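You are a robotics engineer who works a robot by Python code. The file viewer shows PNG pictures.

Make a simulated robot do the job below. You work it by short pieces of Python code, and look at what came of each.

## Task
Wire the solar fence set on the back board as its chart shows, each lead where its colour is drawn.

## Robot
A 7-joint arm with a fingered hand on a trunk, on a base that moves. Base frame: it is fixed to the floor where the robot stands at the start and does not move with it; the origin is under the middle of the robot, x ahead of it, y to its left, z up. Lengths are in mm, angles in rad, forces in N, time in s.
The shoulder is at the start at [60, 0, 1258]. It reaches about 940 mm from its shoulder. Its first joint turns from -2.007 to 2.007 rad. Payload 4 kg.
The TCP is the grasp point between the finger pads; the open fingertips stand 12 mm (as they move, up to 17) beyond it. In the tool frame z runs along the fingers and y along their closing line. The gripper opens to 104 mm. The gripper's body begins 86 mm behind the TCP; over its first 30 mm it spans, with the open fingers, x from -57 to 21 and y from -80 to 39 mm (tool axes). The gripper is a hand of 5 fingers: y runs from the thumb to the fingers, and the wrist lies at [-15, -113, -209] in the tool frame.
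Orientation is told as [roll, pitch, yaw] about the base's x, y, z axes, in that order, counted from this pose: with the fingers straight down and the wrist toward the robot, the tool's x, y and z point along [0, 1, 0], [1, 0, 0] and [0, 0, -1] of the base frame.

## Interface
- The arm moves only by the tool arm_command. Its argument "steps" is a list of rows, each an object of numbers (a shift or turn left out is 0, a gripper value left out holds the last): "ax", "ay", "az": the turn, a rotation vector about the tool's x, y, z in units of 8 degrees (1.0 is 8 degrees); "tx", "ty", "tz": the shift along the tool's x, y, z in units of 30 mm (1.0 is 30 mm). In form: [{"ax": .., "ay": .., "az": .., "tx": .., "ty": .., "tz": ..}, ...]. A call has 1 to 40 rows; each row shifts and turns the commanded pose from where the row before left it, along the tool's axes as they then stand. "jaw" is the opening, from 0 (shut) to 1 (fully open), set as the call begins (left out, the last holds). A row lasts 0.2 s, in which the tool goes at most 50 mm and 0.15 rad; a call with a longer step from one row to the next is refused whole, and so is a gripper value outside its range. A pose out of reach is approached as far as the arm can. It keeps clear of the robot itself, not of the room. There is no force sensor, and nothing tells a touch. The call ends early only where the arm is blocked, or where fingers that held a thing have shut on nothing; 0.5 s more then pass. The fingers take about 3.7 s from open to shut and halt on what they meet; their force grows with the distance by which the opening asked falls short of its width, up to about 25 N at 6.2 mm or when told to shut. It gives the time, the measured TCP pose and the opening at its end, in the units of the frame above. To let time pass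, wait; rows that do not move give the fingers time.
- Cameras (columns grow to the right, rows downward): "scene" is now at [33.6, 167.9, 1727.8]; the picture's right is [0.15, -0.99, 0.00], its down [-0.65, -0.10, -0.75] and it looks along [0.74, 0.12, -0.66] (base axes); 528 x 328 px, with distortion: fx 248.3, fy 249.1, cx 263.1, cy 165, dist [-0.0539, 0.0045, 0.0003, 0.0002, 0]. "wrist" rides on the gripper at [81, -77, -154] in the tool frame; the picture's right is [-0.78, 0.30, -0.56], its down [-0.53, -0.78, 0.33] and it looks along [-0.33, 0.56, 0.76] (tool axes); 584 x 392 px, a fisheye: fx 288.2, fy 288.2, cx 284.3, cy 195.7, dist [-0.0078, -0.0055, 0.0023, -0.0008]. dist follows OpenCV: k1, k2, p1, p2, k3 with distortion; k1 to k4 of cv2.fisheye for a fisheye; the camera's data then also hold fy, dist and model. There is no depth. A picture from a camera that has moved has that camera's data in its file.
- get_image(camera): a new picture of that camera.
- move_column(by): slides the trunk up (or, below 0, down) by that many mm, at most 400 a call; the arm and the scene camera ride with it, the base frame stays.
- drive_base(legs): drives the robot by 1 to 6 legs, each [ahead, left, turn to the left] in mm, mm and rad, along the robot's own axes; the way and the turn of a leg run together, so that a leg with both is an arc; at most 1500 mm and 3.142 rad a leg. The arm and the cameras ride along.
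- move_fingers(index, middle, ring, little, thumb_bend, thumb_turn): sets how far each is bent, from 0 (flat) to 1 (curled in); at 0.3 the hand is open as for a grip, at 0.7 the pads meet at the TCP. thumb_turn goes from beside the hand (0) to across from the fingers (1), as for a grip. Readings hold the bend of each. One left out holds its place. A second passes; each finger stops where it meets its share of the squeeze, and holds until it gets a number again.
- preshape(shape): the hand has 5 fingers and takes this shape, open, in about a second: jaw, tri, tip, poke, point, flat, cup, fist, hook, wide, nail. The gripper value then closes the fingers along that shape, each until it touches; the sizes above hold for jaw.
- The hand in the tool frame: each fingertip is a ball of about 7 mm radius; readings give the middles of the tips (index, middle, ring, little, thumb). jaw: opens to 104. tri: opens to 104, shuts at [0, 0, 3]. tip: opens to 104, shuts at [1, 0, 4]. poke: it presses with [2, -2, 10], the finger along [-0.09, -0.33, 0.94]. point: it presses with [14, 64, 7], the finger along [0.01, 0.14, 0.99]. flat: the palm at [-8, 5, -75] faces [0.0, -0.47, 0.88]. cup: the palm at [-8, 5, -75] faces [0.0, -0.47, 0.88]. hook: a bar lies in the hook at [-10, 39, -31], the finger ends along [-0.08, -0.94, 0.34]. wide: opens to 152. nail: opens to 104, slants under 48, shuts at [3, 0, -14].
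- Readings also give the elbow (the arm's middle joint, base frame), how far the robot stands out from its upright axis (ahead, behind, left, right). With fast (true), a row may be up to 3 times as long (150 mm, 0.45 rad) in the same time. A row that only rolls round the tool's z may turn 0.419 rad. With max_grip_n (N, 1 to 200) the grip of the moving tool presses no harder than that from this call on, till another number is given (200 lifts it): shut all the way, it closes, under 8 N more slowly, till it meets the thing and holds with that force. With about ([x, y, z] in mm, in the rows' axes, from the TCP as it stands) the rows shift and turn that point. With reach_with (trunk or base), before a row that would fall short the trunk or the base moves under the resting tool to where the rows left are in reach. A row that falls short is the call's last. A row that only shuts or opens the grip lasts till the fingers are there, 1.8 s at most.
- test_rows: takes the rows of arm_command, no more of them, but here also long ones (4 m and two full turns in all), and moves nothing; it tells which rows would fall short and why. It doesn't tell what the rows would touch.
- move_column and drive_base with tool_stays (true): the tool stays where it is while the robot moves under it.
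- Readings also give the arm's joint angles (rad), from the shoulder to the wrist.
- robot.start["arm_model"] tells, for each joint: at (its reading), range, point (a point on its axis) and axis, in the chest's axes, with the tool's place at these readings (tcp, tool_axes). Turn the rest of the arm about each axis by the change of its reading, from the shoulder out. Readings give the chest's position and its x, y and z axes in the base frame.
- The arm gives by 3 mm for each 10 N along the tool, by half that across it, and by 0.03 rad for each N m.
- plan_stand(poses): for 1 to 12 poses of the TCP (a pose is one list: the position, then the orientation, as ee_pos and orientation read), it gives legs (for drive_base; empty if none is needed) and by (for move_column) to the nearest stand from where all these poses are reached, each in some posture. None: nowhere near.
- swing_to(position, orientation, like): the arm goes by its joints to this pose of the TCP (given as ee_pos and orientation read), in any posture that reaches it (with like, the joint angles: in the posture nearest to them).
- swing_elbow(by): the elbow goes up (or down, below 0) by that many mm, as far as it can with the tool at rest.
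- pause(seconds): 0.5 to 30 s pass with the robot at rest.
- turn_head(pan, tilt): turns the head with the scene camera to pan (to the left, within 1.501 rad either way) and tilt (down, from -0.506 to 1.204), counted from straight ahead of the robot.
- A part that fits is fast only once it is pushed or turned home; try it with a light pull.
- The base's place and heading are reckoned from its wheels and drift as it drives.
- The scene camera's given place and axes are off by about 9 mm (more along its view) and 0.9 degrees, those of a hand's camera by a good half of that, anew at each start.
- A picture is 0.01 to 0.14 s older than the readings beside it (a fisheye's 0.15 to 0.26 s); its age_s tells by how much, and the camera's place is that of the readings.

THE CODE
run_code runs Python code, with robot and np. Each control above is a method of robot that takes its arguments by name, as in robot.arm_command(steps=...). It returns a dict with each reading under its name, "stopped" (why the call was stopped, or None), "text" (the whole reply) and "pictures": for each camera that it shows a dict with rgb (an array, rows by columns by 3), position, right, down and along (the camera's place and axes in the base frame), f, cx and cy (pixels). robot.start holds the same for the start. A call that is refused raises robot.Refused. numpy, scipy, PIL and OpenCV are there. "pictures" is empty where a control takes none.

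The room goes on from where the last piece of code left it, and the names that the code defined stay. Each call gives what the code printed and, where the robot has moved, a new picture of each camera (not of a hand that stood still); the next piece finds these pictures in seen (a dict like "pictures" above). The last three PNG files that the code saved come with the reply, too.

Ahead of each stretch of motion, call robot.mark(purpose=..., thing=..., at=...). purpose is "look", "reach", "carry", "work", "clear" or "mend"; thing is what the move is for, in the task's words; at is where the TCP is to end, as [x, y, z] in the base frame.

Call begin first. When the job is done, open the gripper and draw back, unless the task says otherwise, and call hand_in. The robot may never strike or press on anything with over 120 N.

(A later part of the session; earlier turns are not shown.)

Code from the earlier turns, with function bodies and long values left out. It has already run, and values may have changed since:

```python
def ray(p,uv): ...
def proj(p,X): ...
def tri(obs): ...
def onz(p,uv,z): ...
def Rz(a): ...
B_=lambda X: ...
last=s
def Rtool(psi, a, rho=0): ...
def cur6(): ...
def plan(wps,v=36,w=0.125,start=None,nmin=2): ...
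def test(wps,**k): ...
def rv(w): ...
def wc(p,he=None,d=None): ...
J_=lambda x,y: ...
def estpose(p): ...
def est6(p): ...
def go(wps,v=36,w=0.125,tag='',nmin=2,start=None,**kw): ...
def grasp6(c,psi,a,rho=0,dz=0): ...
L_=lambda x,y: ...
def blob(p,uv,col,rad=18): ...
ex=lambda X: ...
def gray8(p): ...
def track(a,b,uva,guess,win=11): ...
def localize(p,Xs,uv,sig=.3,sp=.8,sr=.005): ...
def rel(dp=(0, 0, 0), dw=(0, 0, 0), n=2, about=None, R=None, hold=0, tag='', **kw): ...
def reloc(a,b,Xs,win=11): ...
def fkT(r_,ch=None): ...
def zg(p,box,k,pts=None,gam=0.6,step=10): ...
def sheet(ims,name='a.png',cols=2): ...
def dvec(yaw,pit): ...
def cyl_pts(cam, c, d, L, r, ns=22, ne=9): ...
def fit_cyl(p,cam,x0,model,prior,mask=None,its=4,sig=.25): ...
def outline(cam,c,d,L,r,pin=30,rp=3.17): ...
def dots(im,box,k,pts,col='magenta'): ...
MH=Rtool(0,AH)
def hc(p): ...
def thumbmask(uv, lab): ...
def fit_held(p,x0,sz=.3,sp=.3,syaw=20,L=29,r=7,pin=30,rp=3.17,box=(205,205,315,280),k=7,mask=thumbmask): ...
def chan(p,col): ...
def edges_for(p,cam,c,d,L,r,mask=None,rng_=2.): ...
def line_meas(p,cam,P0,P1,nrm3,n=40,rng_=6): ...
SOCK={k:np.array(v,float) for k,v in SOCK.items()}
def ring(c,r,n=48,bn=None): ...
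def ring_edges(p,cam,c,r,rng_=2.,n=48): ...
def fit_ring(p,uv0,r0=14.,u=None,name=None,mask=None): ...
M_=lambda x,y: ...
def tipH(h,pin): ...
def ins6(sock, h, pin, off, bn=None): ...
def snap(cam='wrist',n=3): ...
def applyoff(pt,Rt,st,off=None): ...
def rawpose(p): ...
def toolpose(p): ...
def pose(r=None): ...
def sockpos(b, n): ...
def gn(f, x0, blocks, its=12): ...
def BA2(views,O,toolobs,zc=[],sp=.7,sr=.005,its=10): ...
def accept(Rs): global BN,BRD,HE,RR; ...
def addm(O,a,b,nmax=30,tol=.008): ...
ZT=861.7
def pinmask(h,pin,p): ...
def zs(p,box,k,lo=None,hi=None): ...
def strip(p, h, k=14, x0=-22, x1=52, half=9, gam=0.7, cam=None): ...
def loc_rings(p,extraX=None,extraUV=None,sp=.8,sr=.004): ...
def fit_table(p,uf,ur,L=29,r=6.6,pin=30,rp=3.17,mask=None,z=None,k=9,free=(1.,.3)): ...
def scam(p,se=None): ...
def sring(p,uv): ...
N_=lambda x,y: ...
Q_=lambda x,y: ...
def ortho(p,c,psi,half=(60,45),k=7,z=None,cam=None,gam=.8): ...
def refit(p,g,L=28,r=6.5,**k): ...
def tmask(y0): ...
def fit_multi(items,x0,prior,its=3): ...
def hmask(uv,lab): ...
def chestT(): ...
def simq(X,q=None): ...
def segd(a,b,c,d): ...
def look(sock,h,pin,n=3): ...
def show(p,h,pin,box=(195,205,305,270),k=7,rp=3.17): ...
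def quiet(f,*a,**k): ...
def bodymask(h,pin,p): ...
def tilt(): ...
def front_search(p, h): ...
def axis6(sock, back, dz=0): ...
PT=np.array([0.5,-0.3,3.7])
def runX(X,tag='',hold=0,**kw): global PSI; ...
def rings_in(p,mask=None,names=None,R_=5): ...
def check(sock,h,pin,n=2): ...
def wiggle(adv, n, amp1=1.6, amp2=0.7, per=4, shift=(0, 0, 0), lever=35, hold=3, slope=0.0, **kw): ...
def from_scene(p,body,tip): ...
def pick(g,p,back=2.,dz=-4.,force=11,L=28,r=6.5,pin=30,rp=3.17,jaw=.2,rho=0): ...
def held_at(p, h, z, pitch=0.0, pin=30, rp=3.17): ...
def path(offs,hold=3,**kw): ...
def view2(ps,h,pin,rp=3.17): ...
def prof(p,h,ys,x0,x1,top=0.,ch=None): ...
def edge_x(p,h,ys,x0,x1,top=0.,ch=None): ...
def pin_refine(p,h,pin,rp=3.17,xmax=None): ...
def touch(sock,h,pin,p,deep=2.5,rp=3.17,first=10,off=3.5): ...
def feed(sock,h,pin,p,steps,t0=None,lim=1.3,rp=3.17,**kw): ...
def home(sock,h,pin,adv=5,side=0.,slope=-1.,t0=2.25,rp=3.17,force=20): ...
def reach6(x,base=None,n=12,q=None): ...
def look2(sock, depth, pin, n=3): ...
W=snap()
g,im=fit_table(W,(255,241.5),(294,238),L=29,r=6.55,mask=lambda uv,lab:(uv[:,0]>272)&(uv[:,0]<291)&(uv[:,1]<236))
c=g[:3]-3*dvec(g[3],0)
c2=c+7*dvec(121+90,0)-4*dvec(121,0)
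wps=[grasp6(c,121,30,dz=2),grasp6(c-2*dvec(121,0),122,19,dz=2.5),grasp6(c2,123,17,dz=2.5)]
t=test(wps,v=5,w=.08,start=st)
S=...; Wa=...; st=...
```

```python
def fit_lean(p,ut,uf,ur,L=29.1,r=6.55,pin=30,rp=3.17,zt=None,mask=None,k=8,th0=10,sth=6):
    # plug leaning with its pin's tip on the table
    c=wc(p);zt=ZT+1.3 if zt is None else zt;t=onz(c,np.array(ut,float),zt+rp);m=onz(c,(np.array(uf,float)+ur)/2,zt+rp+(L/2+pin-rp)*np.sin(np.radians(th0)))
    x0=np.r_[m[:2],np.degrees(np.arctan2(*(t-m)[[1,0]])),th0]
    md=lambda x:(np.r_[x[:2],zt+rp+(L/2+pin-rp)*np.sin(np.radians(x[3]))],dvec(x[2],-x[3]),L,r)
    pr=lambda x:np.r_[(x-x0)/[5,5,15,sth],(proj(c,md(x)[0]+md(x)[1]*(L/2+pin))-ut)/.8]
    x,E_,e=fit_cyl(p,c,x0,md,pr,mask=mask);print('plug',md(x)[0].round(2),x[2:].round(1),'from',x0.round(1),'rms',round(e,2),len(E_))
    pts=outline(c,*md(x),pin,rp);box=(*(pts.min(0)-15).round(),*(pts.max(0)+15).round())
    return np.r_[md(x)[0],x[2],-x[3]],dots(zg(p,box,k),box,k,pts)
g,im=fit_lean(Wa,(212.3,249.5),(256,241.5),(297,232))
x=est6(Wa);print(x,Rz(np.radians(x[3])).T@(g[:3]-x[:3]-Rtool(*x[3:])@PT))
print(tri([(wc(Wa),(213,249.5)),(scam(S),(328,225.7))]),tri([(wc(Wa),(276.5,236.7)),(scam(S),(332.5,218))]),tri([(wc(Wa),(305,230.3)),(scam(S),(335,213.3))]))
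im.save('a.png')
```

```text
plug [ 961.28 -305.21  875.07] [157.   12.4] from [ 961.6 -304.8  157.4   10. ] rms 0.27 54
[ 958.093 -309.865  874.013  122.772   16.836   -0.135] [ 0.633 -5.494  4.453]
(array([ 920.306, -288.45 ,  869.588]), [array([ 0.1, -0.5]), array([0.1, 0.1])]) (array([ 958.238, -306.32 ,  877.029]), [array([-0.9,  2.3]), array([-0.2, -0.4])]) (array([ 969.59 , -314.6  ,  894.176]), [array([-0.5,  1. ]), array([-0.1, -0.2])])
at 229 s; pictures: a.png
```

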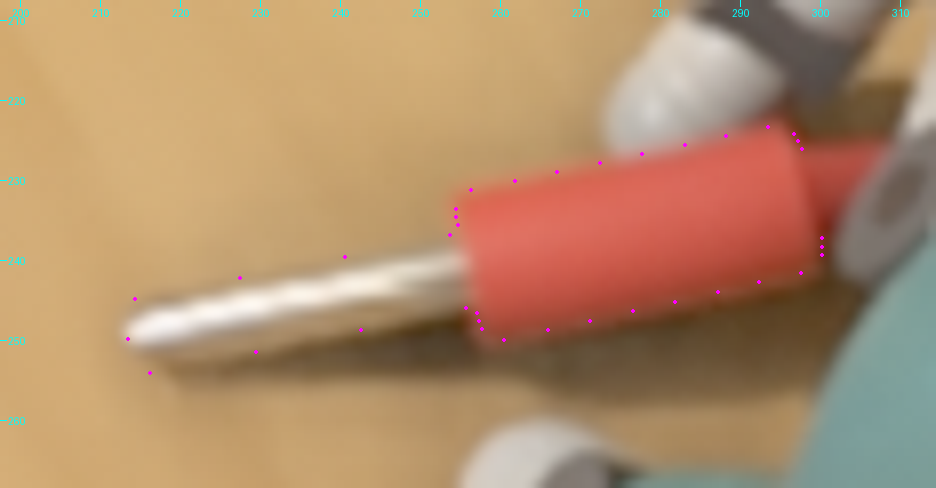

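```python
tipP=g[:3]+dvec(g[3],g[4])*44.5;print(tipP)
c3=np.r_[(tipP-46*dvec(128,0))[:2],878]
wps=[grasp6(np.r_[(c2*.75+c3*.25)[:2],880],125,9),grasp6(c3,128,8)]
st=est6(Wa);t=test(wps,v=5,w=.08,start=st)
if 'would fall short' not in t['text']:
    go(wps,v=5,w=.08,start=st,hold=4);st=wps[-1]
    Wa=snap();print(Wa['read']['fingertips'][::4]);S=snap('scene',2);sheet([zg(Wa,(200,180,330,290),7),zs(S,(290,160,410,260),7)])
```

```text
[ 921.275 -288.245  865.499]
7 rows: every row is in reach
fingertips at the last pose, as now bent (base frame): [[971.0, 284.0, 878.0], [978.0, 256.0, 927.0], [994.0, 248.0, 933.0], [1005.0, 243.0, 937.0], [958.0, 246.0, 879.0]]
t 231.4 pose [ 949.6 -326.   881.3  128.     8.3   -0. ] gap 24.8 q [0.761, 1.703, 1.229, 1.025, -0.965, 0.709, -0.672] elbow [ 564. -507. 1212.] chest [ 262. -266. 1257.]
   err [-0.86 -0.85 -0.29  0.01  0.31 -0.  ] tilt 2.08
[[0.2, 20.1, 4.3], [0.0, -21.1, 2.6]]
at 231 s; pictures: scene, wrist, a.png
```

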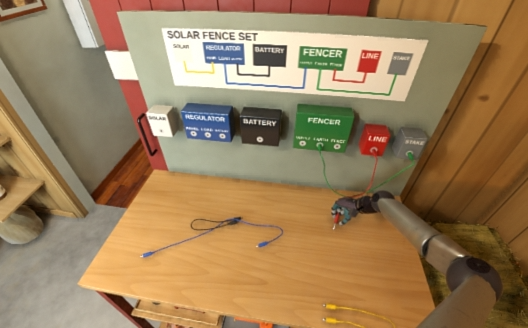

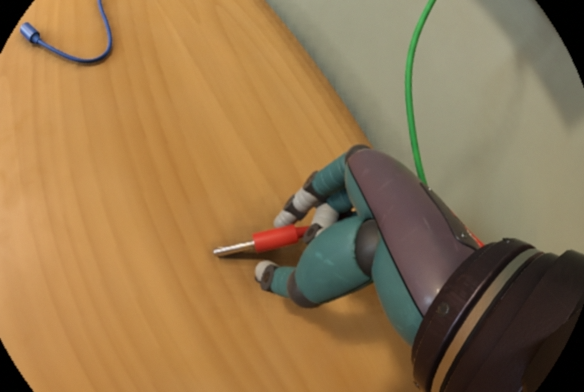

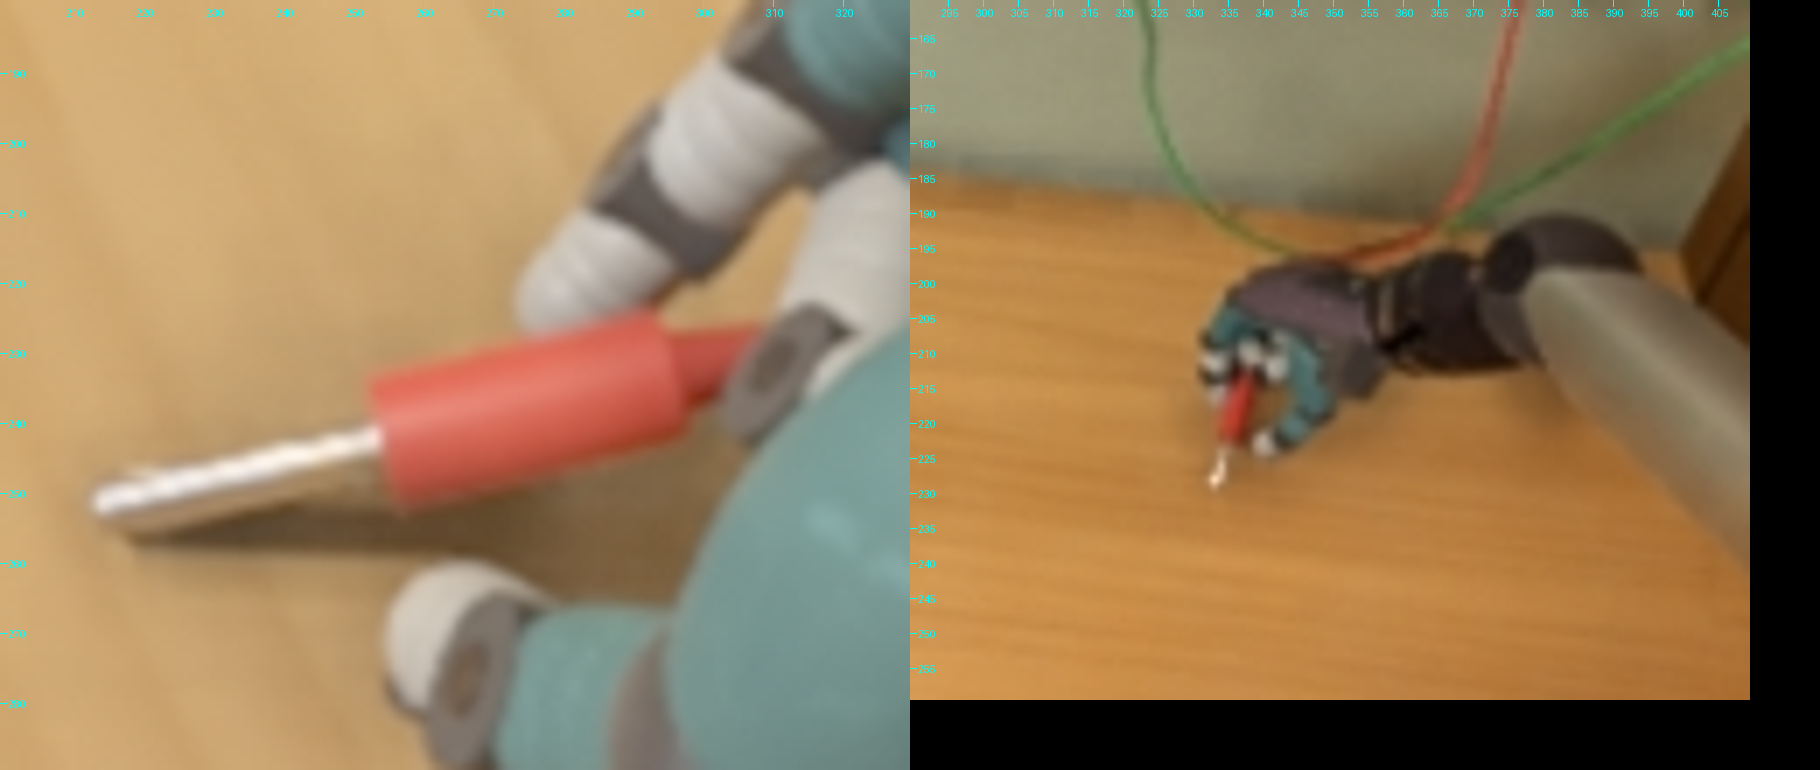

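```python
g,im=fit_lean(Wa,(212.3,252),(254.5,243),(295,233.2),th0=18)
x=est6(Wa);print(x,Rz(np.radians(x[3])).T@(g[:3]-x[:3]-Rtool(*x[3:])@PT))
def onplane(cam,uv,P0,psi):
    n=dvec(psi+90,0);r=ray(cam,np.array(uv,float));return cam['position']+r*((P0-cam['position'])@n)/(r@n)
P0=np.array([947.5,-305,871]);
for uv in [(322,224.2),(331.3,221.3),(336.5,219.5),(339,218),(356,205),(363,199),(367,193),(371,180),(376.5,160)]:
    P=onplane(scam(S),uv,P0+[-2,0,0],121);print(uv,P.round(),((P-P0)@dvec(121,0)).round(),(P[2]-871).round())
# where the middle finger's joints are in the tool frame
cH=hc(Wa)
for uv,xt in [((308,234),-2),((316,210),-2)]:
    o=MH.T@cH['position'];r=MH.T@ray(cH,np.array(uv,float));print((o+r*(xt-o[0])/r[0]).round(1))
sheet([im,zg(Wa,(260,130,400,300),6)])
```

```text
plug [ 951.24 -321.03  881.98] [164.3  22.5] from [ 953. -321.  165.   18.] rms 0.21 56
[ 950.239 -326.08   882.218  127.981    8.176    0.083] [ 2.344 -4.202  3.349]
(322, 224.2) [ 920. -263.  875.] 50.0 4.0
(331.3, 221.3) [ 944. -303.  870.] 4.0 -1.0
(336.5, 219.5) [ 958. -325.  868.] -23.0 -3.0
(339, 218) [ 964. -335.  872.] -34.0 1.0
(356, 205) [1001. -398.  923.] -107.0 52.0
(363, 199) [1016. -422.  948.] -135.0 77.0
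(367, 193) [1020. -430.  980.] -145.0 109.0
(371, 180) [1016. -423. 1057.] -137.0 186.0
(376.5, 160) [1009. -411. 1162.] -123.0 291.0
[ -2.    1.8 -30.3]
[ -2.   19.7 -31.2]
at 231 s; pictures: a.png
```

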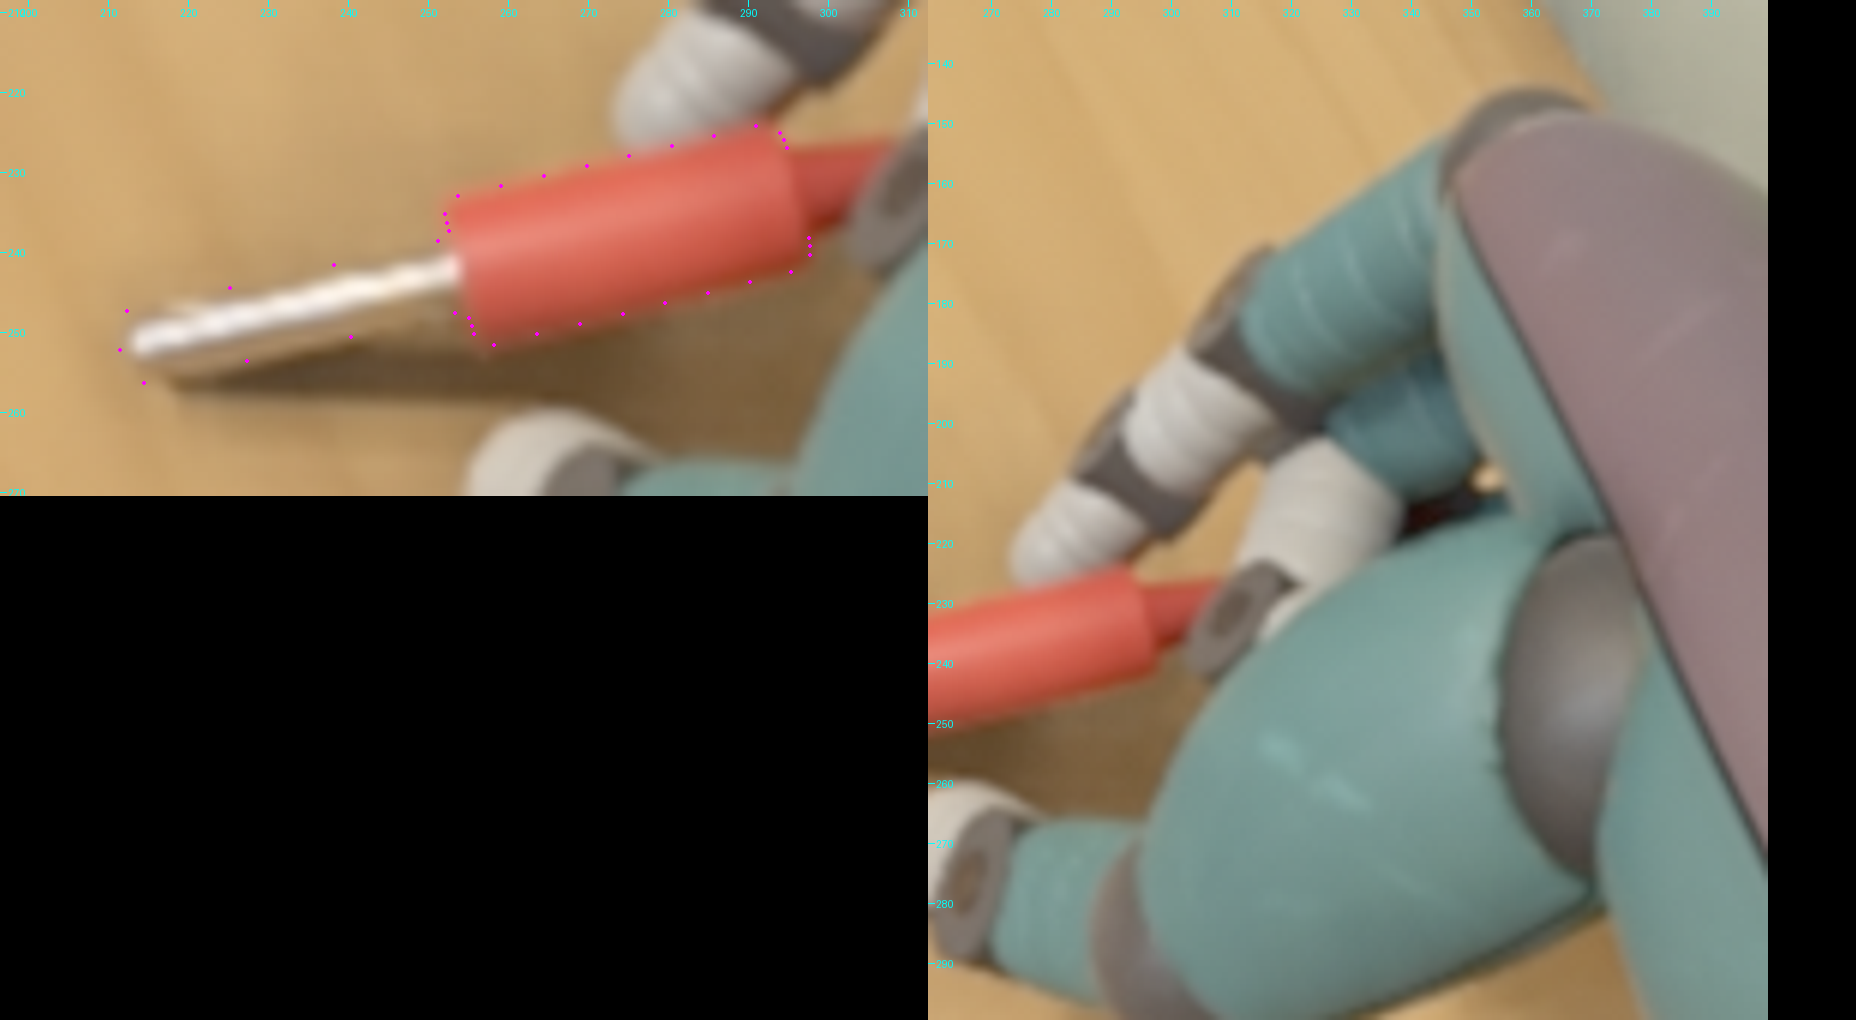

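```python
robot.mark(purpose='mend',thing='red lead, second plug (cord caught between two fingers)',at=B_([960,-300,900]).round().tolist())
wps=[grasp6([953,-313,877],105,8),grasp6([957,-300,877],82,8),grasp6([955,-300,898],82,10)]
st=est6(Wa);t=test(wps,v=10,w=.12,start=st)
if 'would fall short' not in t['text']:
    go(wps,v=10,w=.12,start=st,hold=3,jaw=.3);st=wps[-1]
    Wa=snap();print(Wa['read']['fingertips']);S=snap('scene',2);sheet([zg(Wa,(200,170,360,300),6),zs(S,(290,160,410,260),7)])
print({k:v for k,v in last.items() if k not in('pictures','text')})
```

```text
11 rows: every row is in reach
fingertips at the last pose, as now bent (base frame): [[973.0, 297.0, 897.0], [959.0, 271.0, 946.0], [964.0, 254.0, 951.0], [968.0, 242.0, 955.0], [936.0, 280.0, 898.0]]
t 235.0 pose [ 953.7 -299.6  901.2   82.2    9.9    0.1] gap 29.6 q [0.183, 1.168, 0.113, 1.388, -0.815, -0.086, 0.848] elbow [ 638. -329. 1396.] chest [ 260. -265. 1257.]
   err [-1.47  1.56 -0.36  0.17 -0.09  0.06] tilt 2.17
[[-0.5, 21.9, 4.9], [-8.7, -4.4, -47.1], [-25.0, -6.6, -54.8], [-37.4, -8.0, -60.7], [-0.8, -22.8, 2.6]]
{'stopped': None, 't': 235.0, 'ee_pos': [954.0, 288.0, 901.2], 'orientation': [0.173, 0.001, 0.45], 'finger_gap': 29.6, 'shape': 'tip', 'bend': [0.58, 0.93, 0.95, 0.96, 0.59, 1.0], 'fingertips': [[-0.5, 21.9, 4.9], [-8.7, -4.4, -47.1], [-25.0, -6.6, -54.8], [-37.4, -8.0, -60.7], [-0.8, -22.8, 2.6]], 'joint angles': [0.183, 1.168, 0.113, 1.388, -0.815, -0.086, 0.848], 'elbow': [712.7, 84.1, 1395.7], "joints allow a turn about the tool's z of": [2.094, -0.175], 'trunk travel left (down, up)': [-838.0, 152.0], 'robot x, y, heading': [362.8, -76.4, 0.579], 'stands out': [742.0, 276.0, 276.0, 276.0], 'chest position': [364.1, -74.1, 1256.8], 'chest axes': [[0.8365, 0.548, -0.0021], [-0.548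, 0.8365, -0.0003], [0.0016, 0.0015, 1.0]], 'head pan, tilt': [0.155, 0.723]}
at 235 s; pictures: scene, wrist, a.png
```

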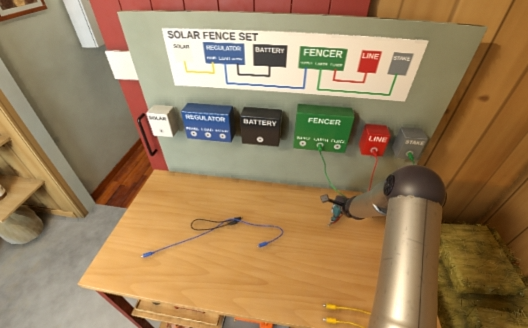

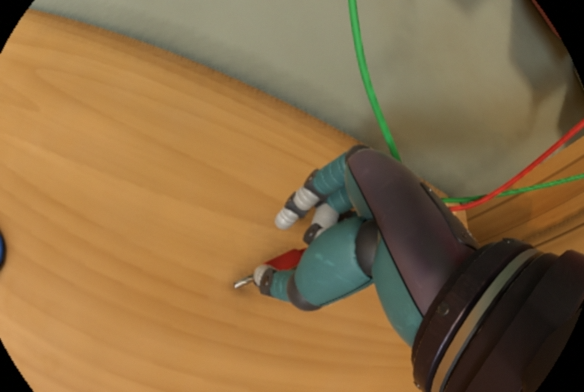

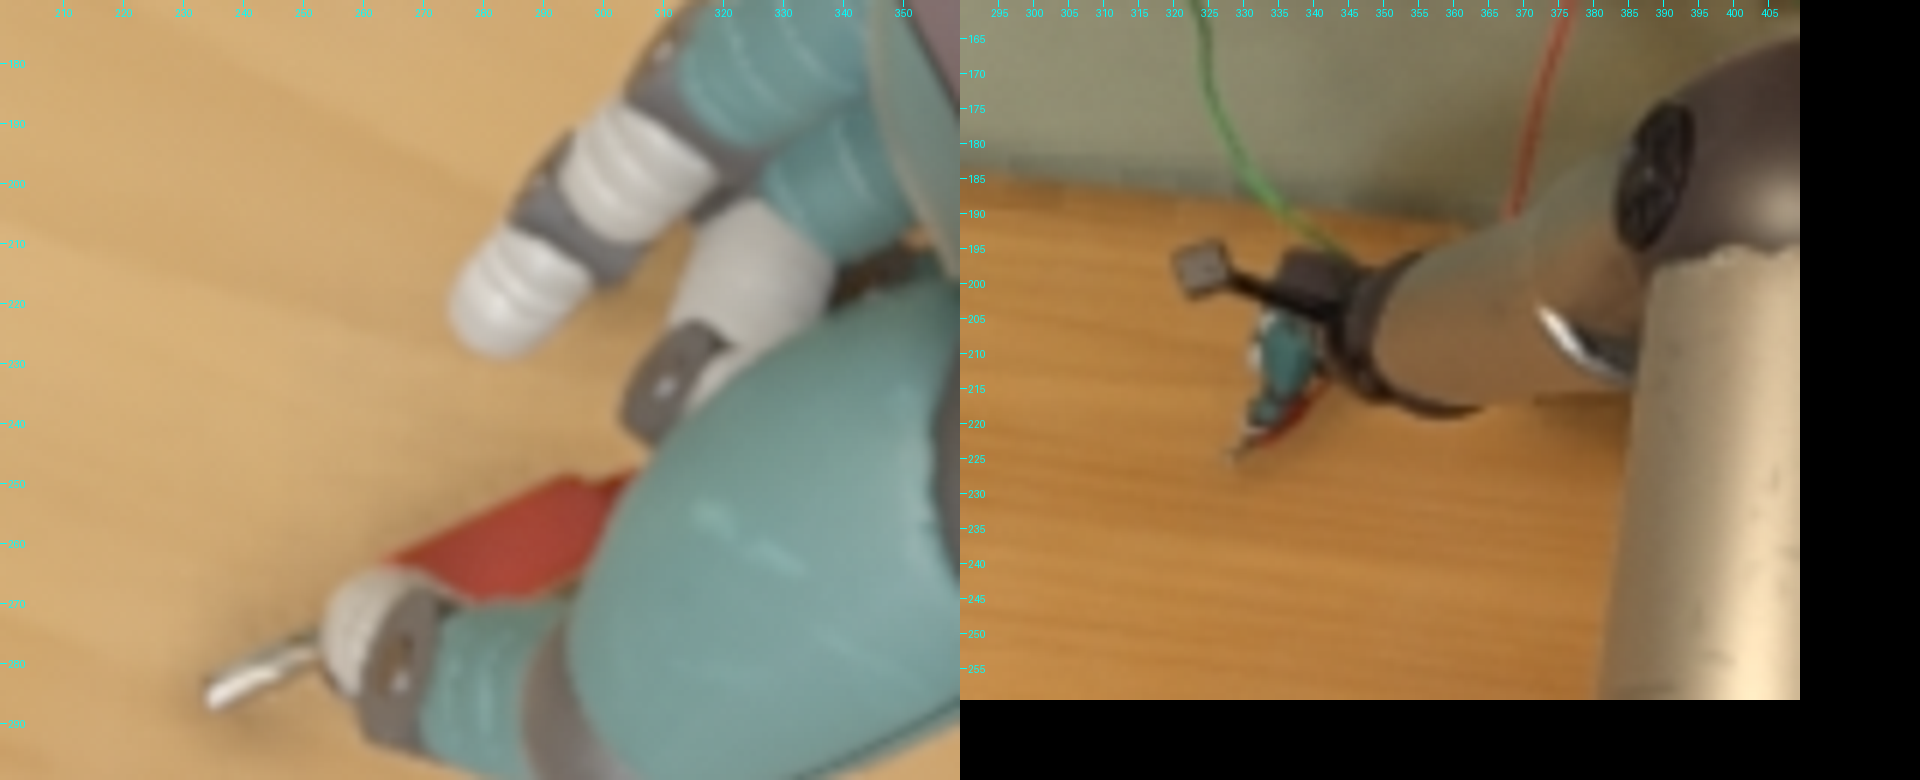

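```python
g,im=fit_lean(Wa,(233.5,286.3),(266,271),(298,256.5),th0=25,sth=20,mask=lambda uv,lab:(uv[:,1]>262)|(uv[:,0]>297))
x=est6(Wa);print(x,Rz(np.radians(x[3])).T@(g[:3]-x[:3]-Rtool(*x[3:])@PT))
print(tri([(wc(Wa),(234,286)),(scam(S),(328.5,225))]),tri([(wc(Wa),(298,256.5)),(scam(S),(338,217.5))]))
sheet([im,zg(Wa,(320,90,584,260),3)])
```

```text
plug [ 954.06 -318.22  869.69] [131.    4.9] from [ 948.1 -312.4  130.4   25. ] rms 0.12 24
[ 953.937 -299.311  901.102   82.174    9.831    0.096] [-19.838  -3.004 -27.85 ]
(array([ 924.775, -287.424,  868.778]), [array([3.5, 0.8]), array([-0.7,  0. ])]) (array([ 960.885, -328.274,  877.94 ]), [array([ 1.6, -0.5]), array([-0.3,  0.2])])
at 235 s; pictures: a.png
```

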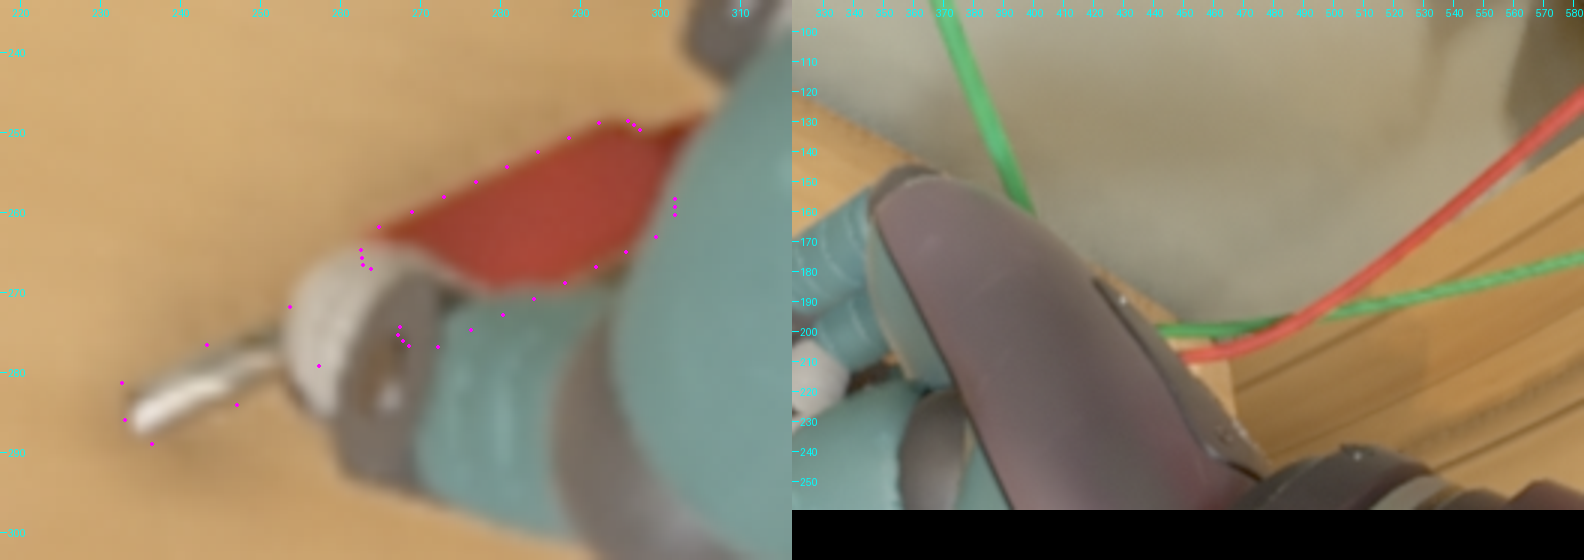

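```python
robot.mark(purpose='reach',thing='red lead, second plug',at=B_(g[:3]).round().tolist())
c=g[:3]+5*dvec(g[3]+90,0)-2*dvec(g[3],0)
wps=[grasp6(c,118,14,dz=30),grasp6(c,130,20,dz=20)]
st=est6(Wa);t=test(wps,v=12,w=.125,start=st)
if 'would fall short' not in t['text']:
    go(wps,v=12,w=.125,start=st,hold=3,jaw=.22)
    W=snap();S=snap('scene',2)
    c_=wc(W);d=dvec(g[3],g[4]);print([proj(c_,g[:3]+d*s).round(1) for s in(44.5,14.5,-14.5)])
    sheet([zg(W,(200,170,360,300),6),zs(S,(290,160,410,260),7)])
```

```text
9 rows: every row is in reach
fingertips at the last pose, as now bent (base frame): [[973.0, 288.0, 889.0], [990.0, 256.0, 934.0], [1006.0, 248.0, 936.0], [1019.0, 243.0, 938.0], [961.0, 245.0, 890.0]]
t 237.4 pose [ 954.4 -324.7  892.9  129.7   19.7   -0.3] gap 23.1 q [0.686, 1.782, 1.375, 0.764, -0.841, 0.991, -0.812] elbow [ 578. -486. 1185.] chest [ 262. -266. 1258.]
   err [ 1.45 -0.56 -0.1  -0.28 -0.35 -0.34] tilt 2.08
[array([209.9, 227.8]), array([246.1, 241.6]), array([281.9, 254.4])]
at 237 s; pictures: scene, wrist, a.png
```

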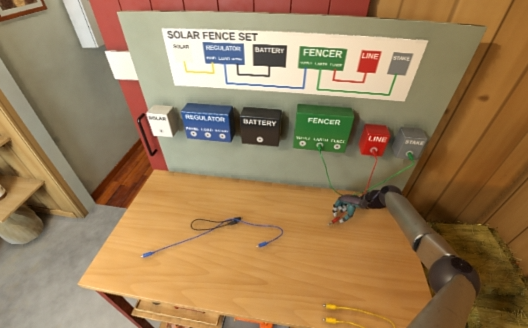

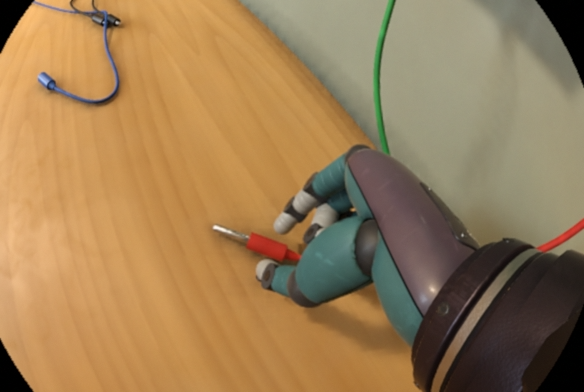

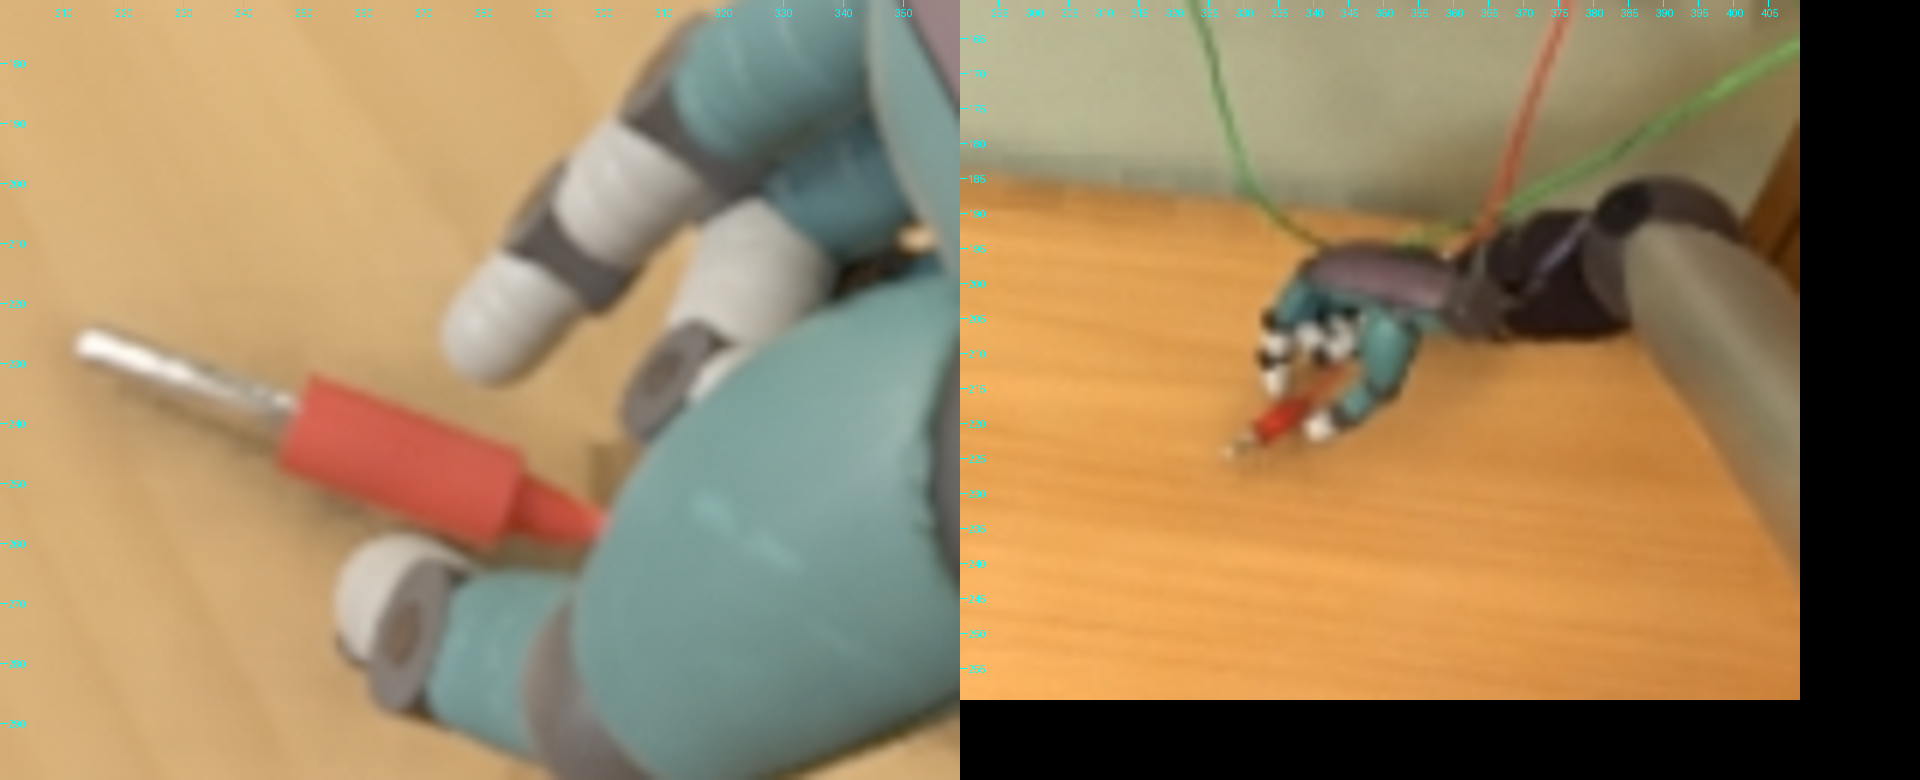

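```python
g,im=fit_lean(W,(211.3,226),(249.5,240),(284,252.5),th0=6,sth=4)
c=np.r_[(g[:3]-2*dvec(g[3],0))[:2],868.2]
wps=[grasp6(c,g[3],22,dz=12),grasp6(c,g[3],23)]
st=est6(W);t=test(wps,v=7,start=st)
if 'would fall short' not in t['text']:
    go(wps,v=7,start=st,hold=2,jaw=.19)
    Wa=snap();print(Wa['read']['fingertips'][::4]);sheet([im,zg(Wa,(205,205,315,280),7)])
```

```text
plug [ 956.68 -317.74  869.33] [131.    4.4] from [ 956.5 -318.1  131.2    6. ] rms 0.2 57
6 rows: every row is in reach
fingertips at the last pose, as now bent (base frame): [[972.0, 291.0, 867.0], [994.0, 263.0, 910.0], [1011.0, 255.0, 911.0], [1023.0, 251.0, 913.0], [963.0, 256.0, 868.0]]
t 239.2 pose [ 958.5 -321.3  872.5  131.3   23.    -0.1] gap 18.7 q [0.581, 1.834, 1.408, 0.552, -0.784, 1.103, -0.915] elbow [ 599. -455. 1165.] chest [ 261. -266. 1258.]
   err [-0.92 -0.85  1.09  0.3  -0.02 -0.11] tilt 1.77
[[0.0, 16.1, 3.7], [0.4, -17.0, 2.6]]
at 239 s; pictures: scene, wrist, a.png
```

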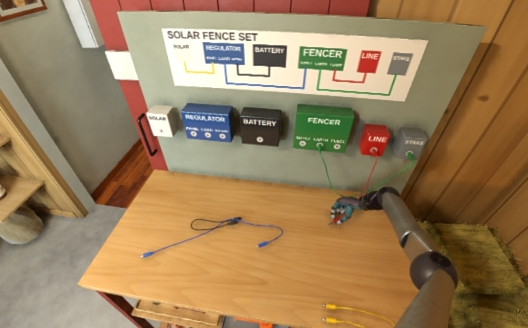

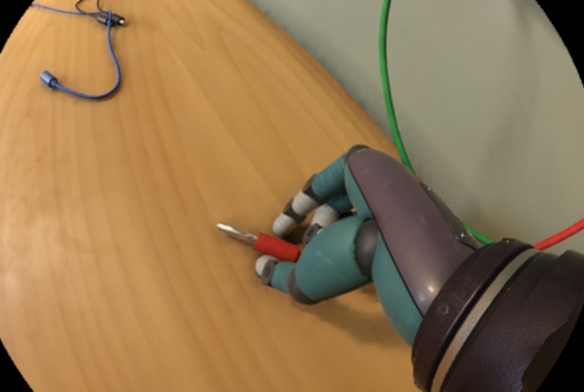

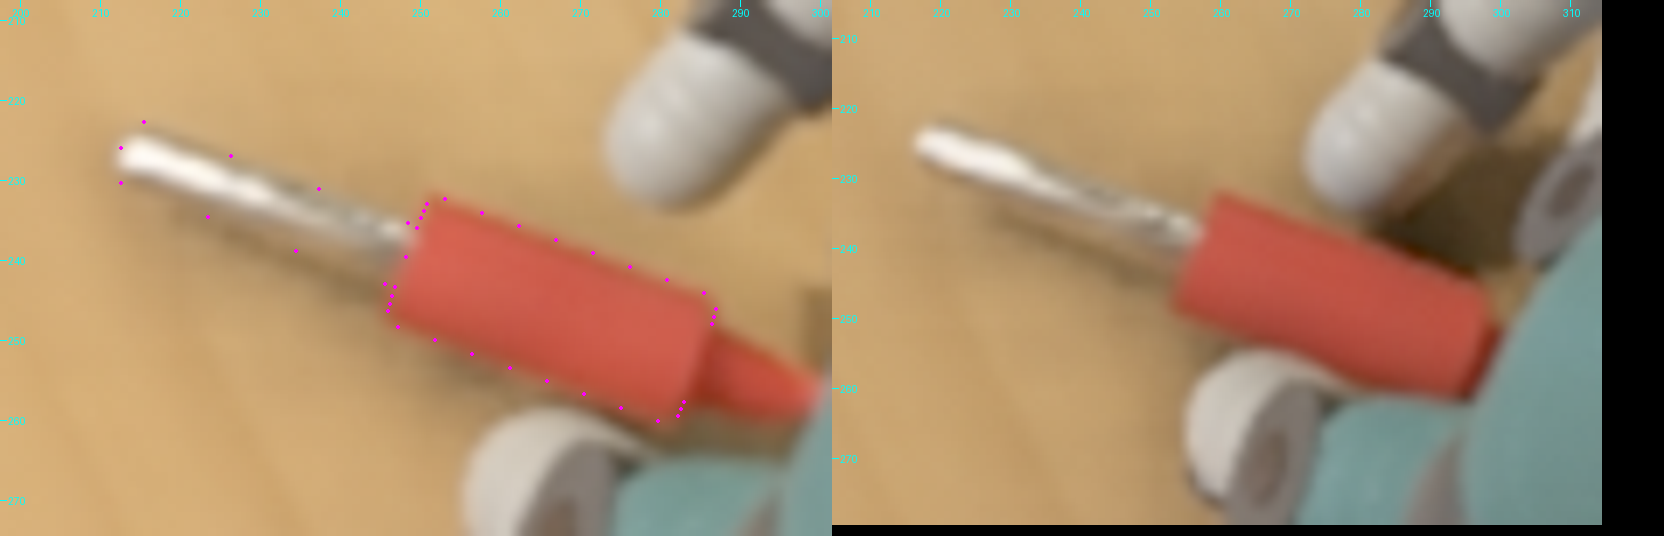

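```python
quiet(rel,-2*dvec(g[3],0)+[0,0,-.7],n=1,hold=3,jaw=0.0,max_grip_n=12)
Wb=snap();x=est6(Wb);print(x,Wb['read']['fingertips'][::4],last['finger_gap'],tilt())
def inhand(g,x):
    R=Rtool(*x[3:]);c=MH@R.T@(g[:3]-x[:3]);d=MH@R.T@dvec(g[3],g[4]);return np.r_[c,np.degrees(np.arctan2(d[1],d[0])),np.degrees(np.arcsin(d[2]))]
h0=inhand(g,x);print(h0);h0=np.r_[h0,29.1,6.55];h0[:3]+=front_search(Wb,h0)*dvec(h0[3],h0[4])
h,im=fit_held(Wb,h0,L=29.1,r=6.55,pin=30,mask=hmask);im.save('a.png')
```

```text
[ 960.945 -323.858  872.576  131.265   23.009    0.035] [[1.2, 9.6, 4.0], [1.8, -13.1, 2.6]] 7.2 1.5790721009150106
[ 7.951 -0.836 -1.495 -0.299  8.609]
held [ 0.49  2.5  -2.67 -3.26  8.64 29.1   6.51] rms 0.3 34 tip [44.47 -0.    4.02]
at 241 s; pictures: scene, wrist, a.png
```

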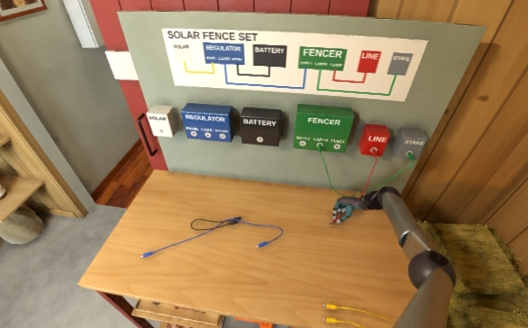

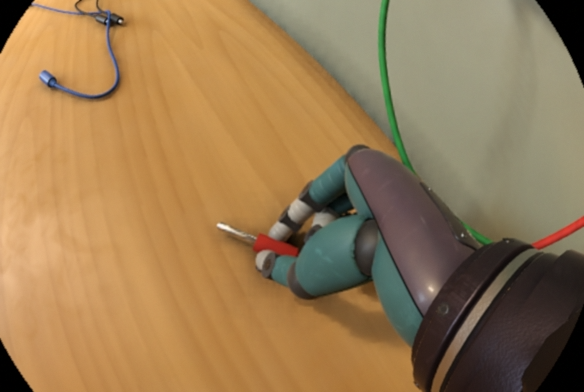

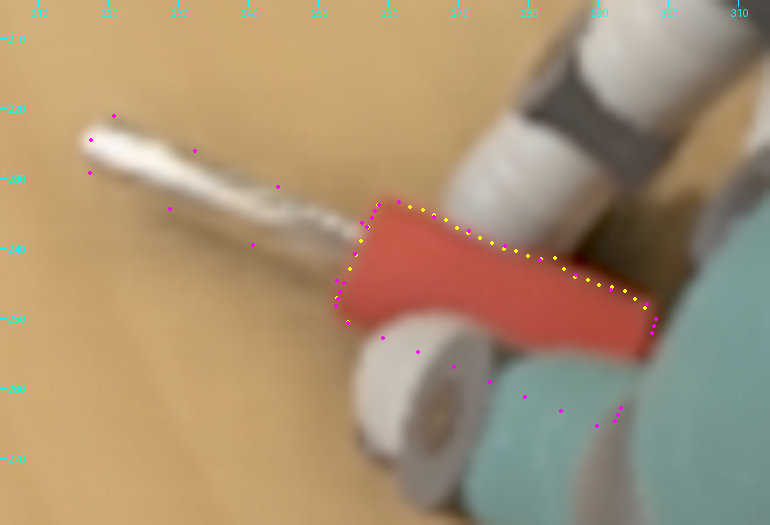

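```python
LB,RB,PIN=29.75,6.68,30.7
c0=cur6();hT=h.copy();Wb2=Wb
hR,_=held_at(Wb,h,-9.3,11.5,PIN,3.17)
e=ins6(SOCK['fence'],hR,PIN,30);print(e)
wps=[c0+[0,-2,22,0,0,0],np.r_[940,-322,990,95,24,0],np.r_[940,-300,1130,30,24,0],np.r_[968,e[1]-4,1168,e[3]+5,e[4],0],e]
t=test(wps,v=26);X=plan(wps,v=26);print(len(X),simq(X))
if 'would fall short' not in t['text']:
    robot.mark(purpose='carry',thing='red lead, second plug, to FENCE',at=B_(ins6(SOCK['fence'],hR,PIN,-PIN)[:3]).round().tolist())
    go(wps,v=26,hold=3)
    p=look('fence',hR,PIN);h1,im=fit_held(p,hR,L=LB,r=RB,pin=PIN,mask=hmask,sz=.05,sp=.05);sheet([im,zs(p,(200,205,260,255),11)])
```

```text
held [ 2.03 -0.56 -9.3  -1.86 11.5  29.76  6.68] rms 0.28 34 tip [46.66 -2.01 -0.21]
[1000.1   -276.161 1166.398    1.412   24.494    0.   ]
22 rows: every row is in reach
fingertips at the last pose, as now bent (base frame): [[986.0, 327.0, 1161.0], [952.0, 321.0, 1208.0], [936.0, 313.0, 1209.0], [924.0, 306.0, 1210.0], [973.0, 347.0, 1162.0]]
23 (array([-0.538,  0.947, -0.667,  1.121, -0.226,  0.91 ,  1.986]), array([ 322.233, -276.845, 1258.805]), array([ 567.258, -132.996, 1463.186]), array([ 897.15 , -165.19 , 1350.684]))
STOPPED stopped in row 23: the held thing left the tool; the commanded pose is now the measured one
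t 245.4 pose [ 997.7 -274.1 1164.6    1.7   24.1    0.1] gap 0.0 q [-0.508, 0.922, -0.595, 1.134, -0.3, 0.913, 2.021] elbow [ 565. -135. 1470.] chest [ 261. -265. 1258.]
   err [-2.37  2.02 -1.8   0.26 -0.43  0.11] tilt 2.36
supply uv [ 90.71 356.87] v,z,r [-150.47 1165.56   11.67] rms 0.12 48
fence uv [178.56 200.13] v,z,r [-276.51 1162.58   11.86] rms 0.16 48
d [-2.37  1.19  0.14 -0.79 -0.85  9.37]
to face [34.44 -3.11  1.91 -0.73  0.41 -0.01] [4.5, -0.3, 3.3] [-6.0, -2.9, 0.1]
held [  1.99  -3.41  -9.3  -14.7   11.5   29.75   6.47] rms 0.69 23 tip [ 45.19 -14.74  -0.21]
at 245 s; pictures: scene, wrist, a.png
```

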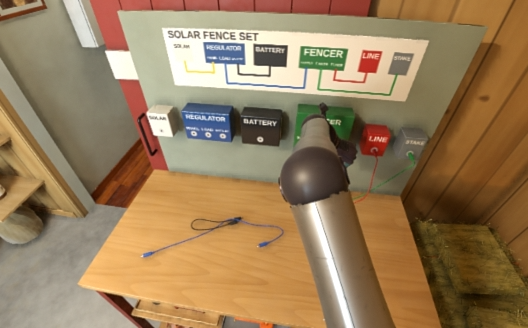

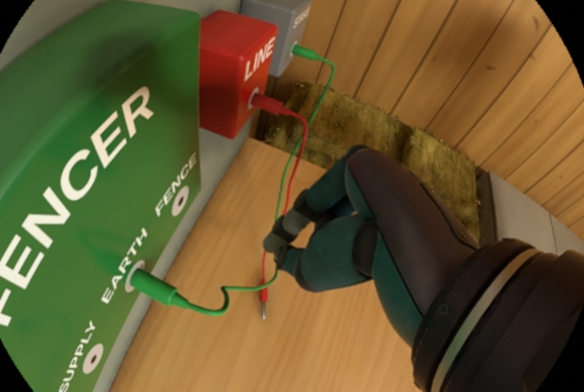

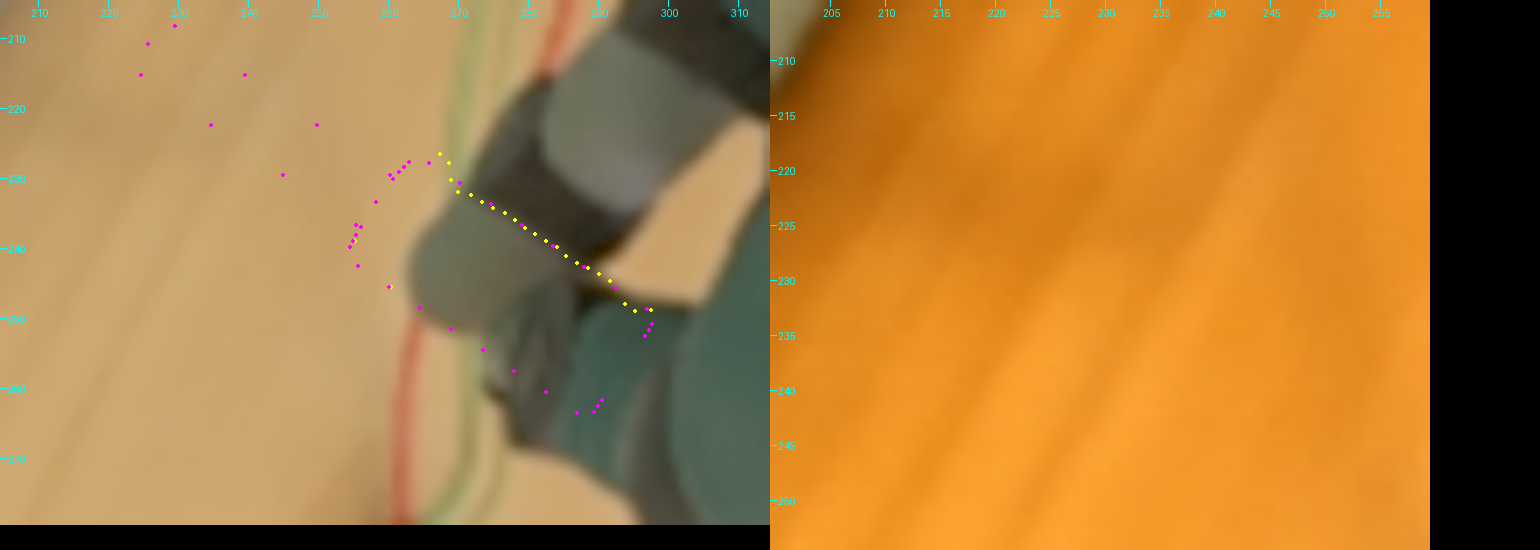

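```python
p=snap();S=snap('scene',2);pF=p
g,im=fit_lean(p,(264.3,318),(264,302),(263.5,289),th0=6,sth=5,k=10)
sheet([im,zg(p,(200,80,360,330),3)])
```

```text
plug [ 976.42 -319.75  852.48] [107.2 -19.3] from [ 977.4 -310.9  112.8    6. ] rms 0.32 54
at 247 s; pictures: a.png
```

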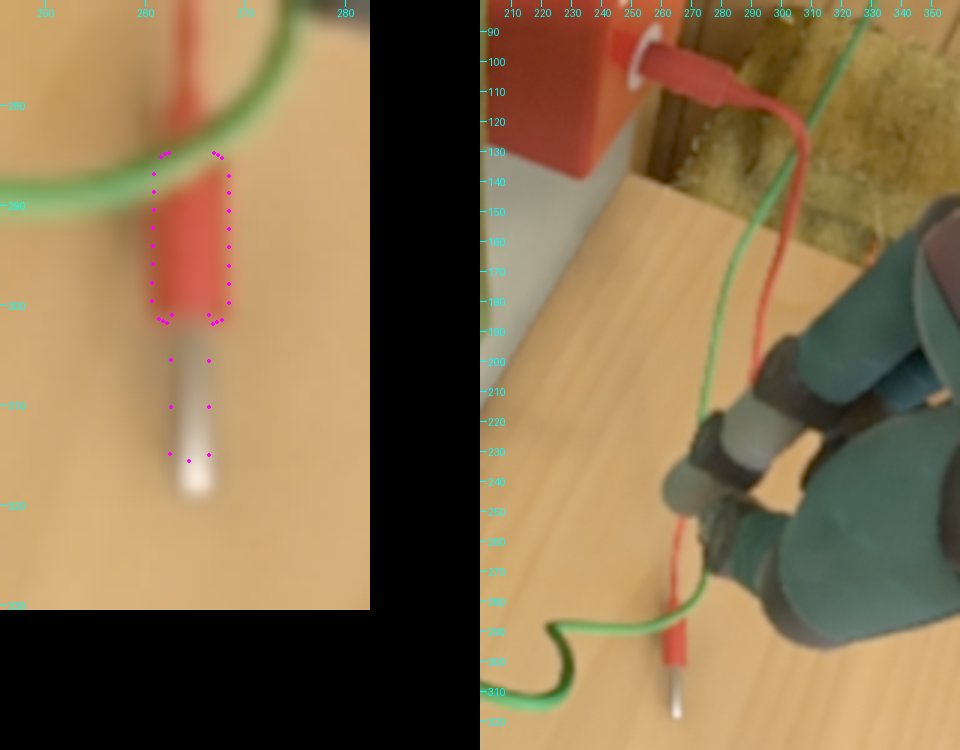

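```python
g=np.array([977.4,-313,870,112,-5.]);c=g[:3]+6*dvec(g[3]+90,0)-3*dvec(g[3],0)
hv=grasp6(c,112,15,dz=24)
wps=[np.r_[952,-282,1150,12,24,0],np.r_[915,-310,1020,70,20,0],hv+[-38,-12,18,-3,0,0],hv]
t=test(wps,v=32)
if 'would fall short' not in t['text']:
    robot.mark(purpose='mend',thing='red lead, second plug (slipped out, on the table)',at=B_(g[:3]).round().tolist())
    go(wps,v=32,hold=3,jaw=.22)
    W=snap();S=snap('scene',2)
    c_=wc(W);d=dvec(g[3],g[4]);print([proj(c_,g[:3]+d*s).round(1) for s in(44.5,14.5,-14.5)])
    sheet([zg(W,(190,190,330,290),7),zs(S,(290,160,410,260),7)])
```

```text
19 rows: every row is in reach
fingertips at the last pose, as now bent (base frame): [[978.0, 286.0, 895.0], [999.0, 268.0, 947.0], [1012.0, 255.0, 949.0], [1022.0, 247.0, 951.0], [985.0, 276.0, 895.0]]
t 251.2 pose [ 975.4 -321.3  897.5  111.8   15.2    0.1] gap 24.3 q [0.75, 1.721, 1.293, 1.004, -1.087, 0.67, -0.311] elbow [ 567. -505. 1204.] chest [ 261. -266. 1257.]
   err [ 1.58 -2.1   0.06 -0.15  0.18  0.06] tilt 2.08
[array([207.8, 223.5]), array([243.1, 239. ]), array([277.6, 253.4])]
at 251 s; pictures: scene, wrist, a.png
```

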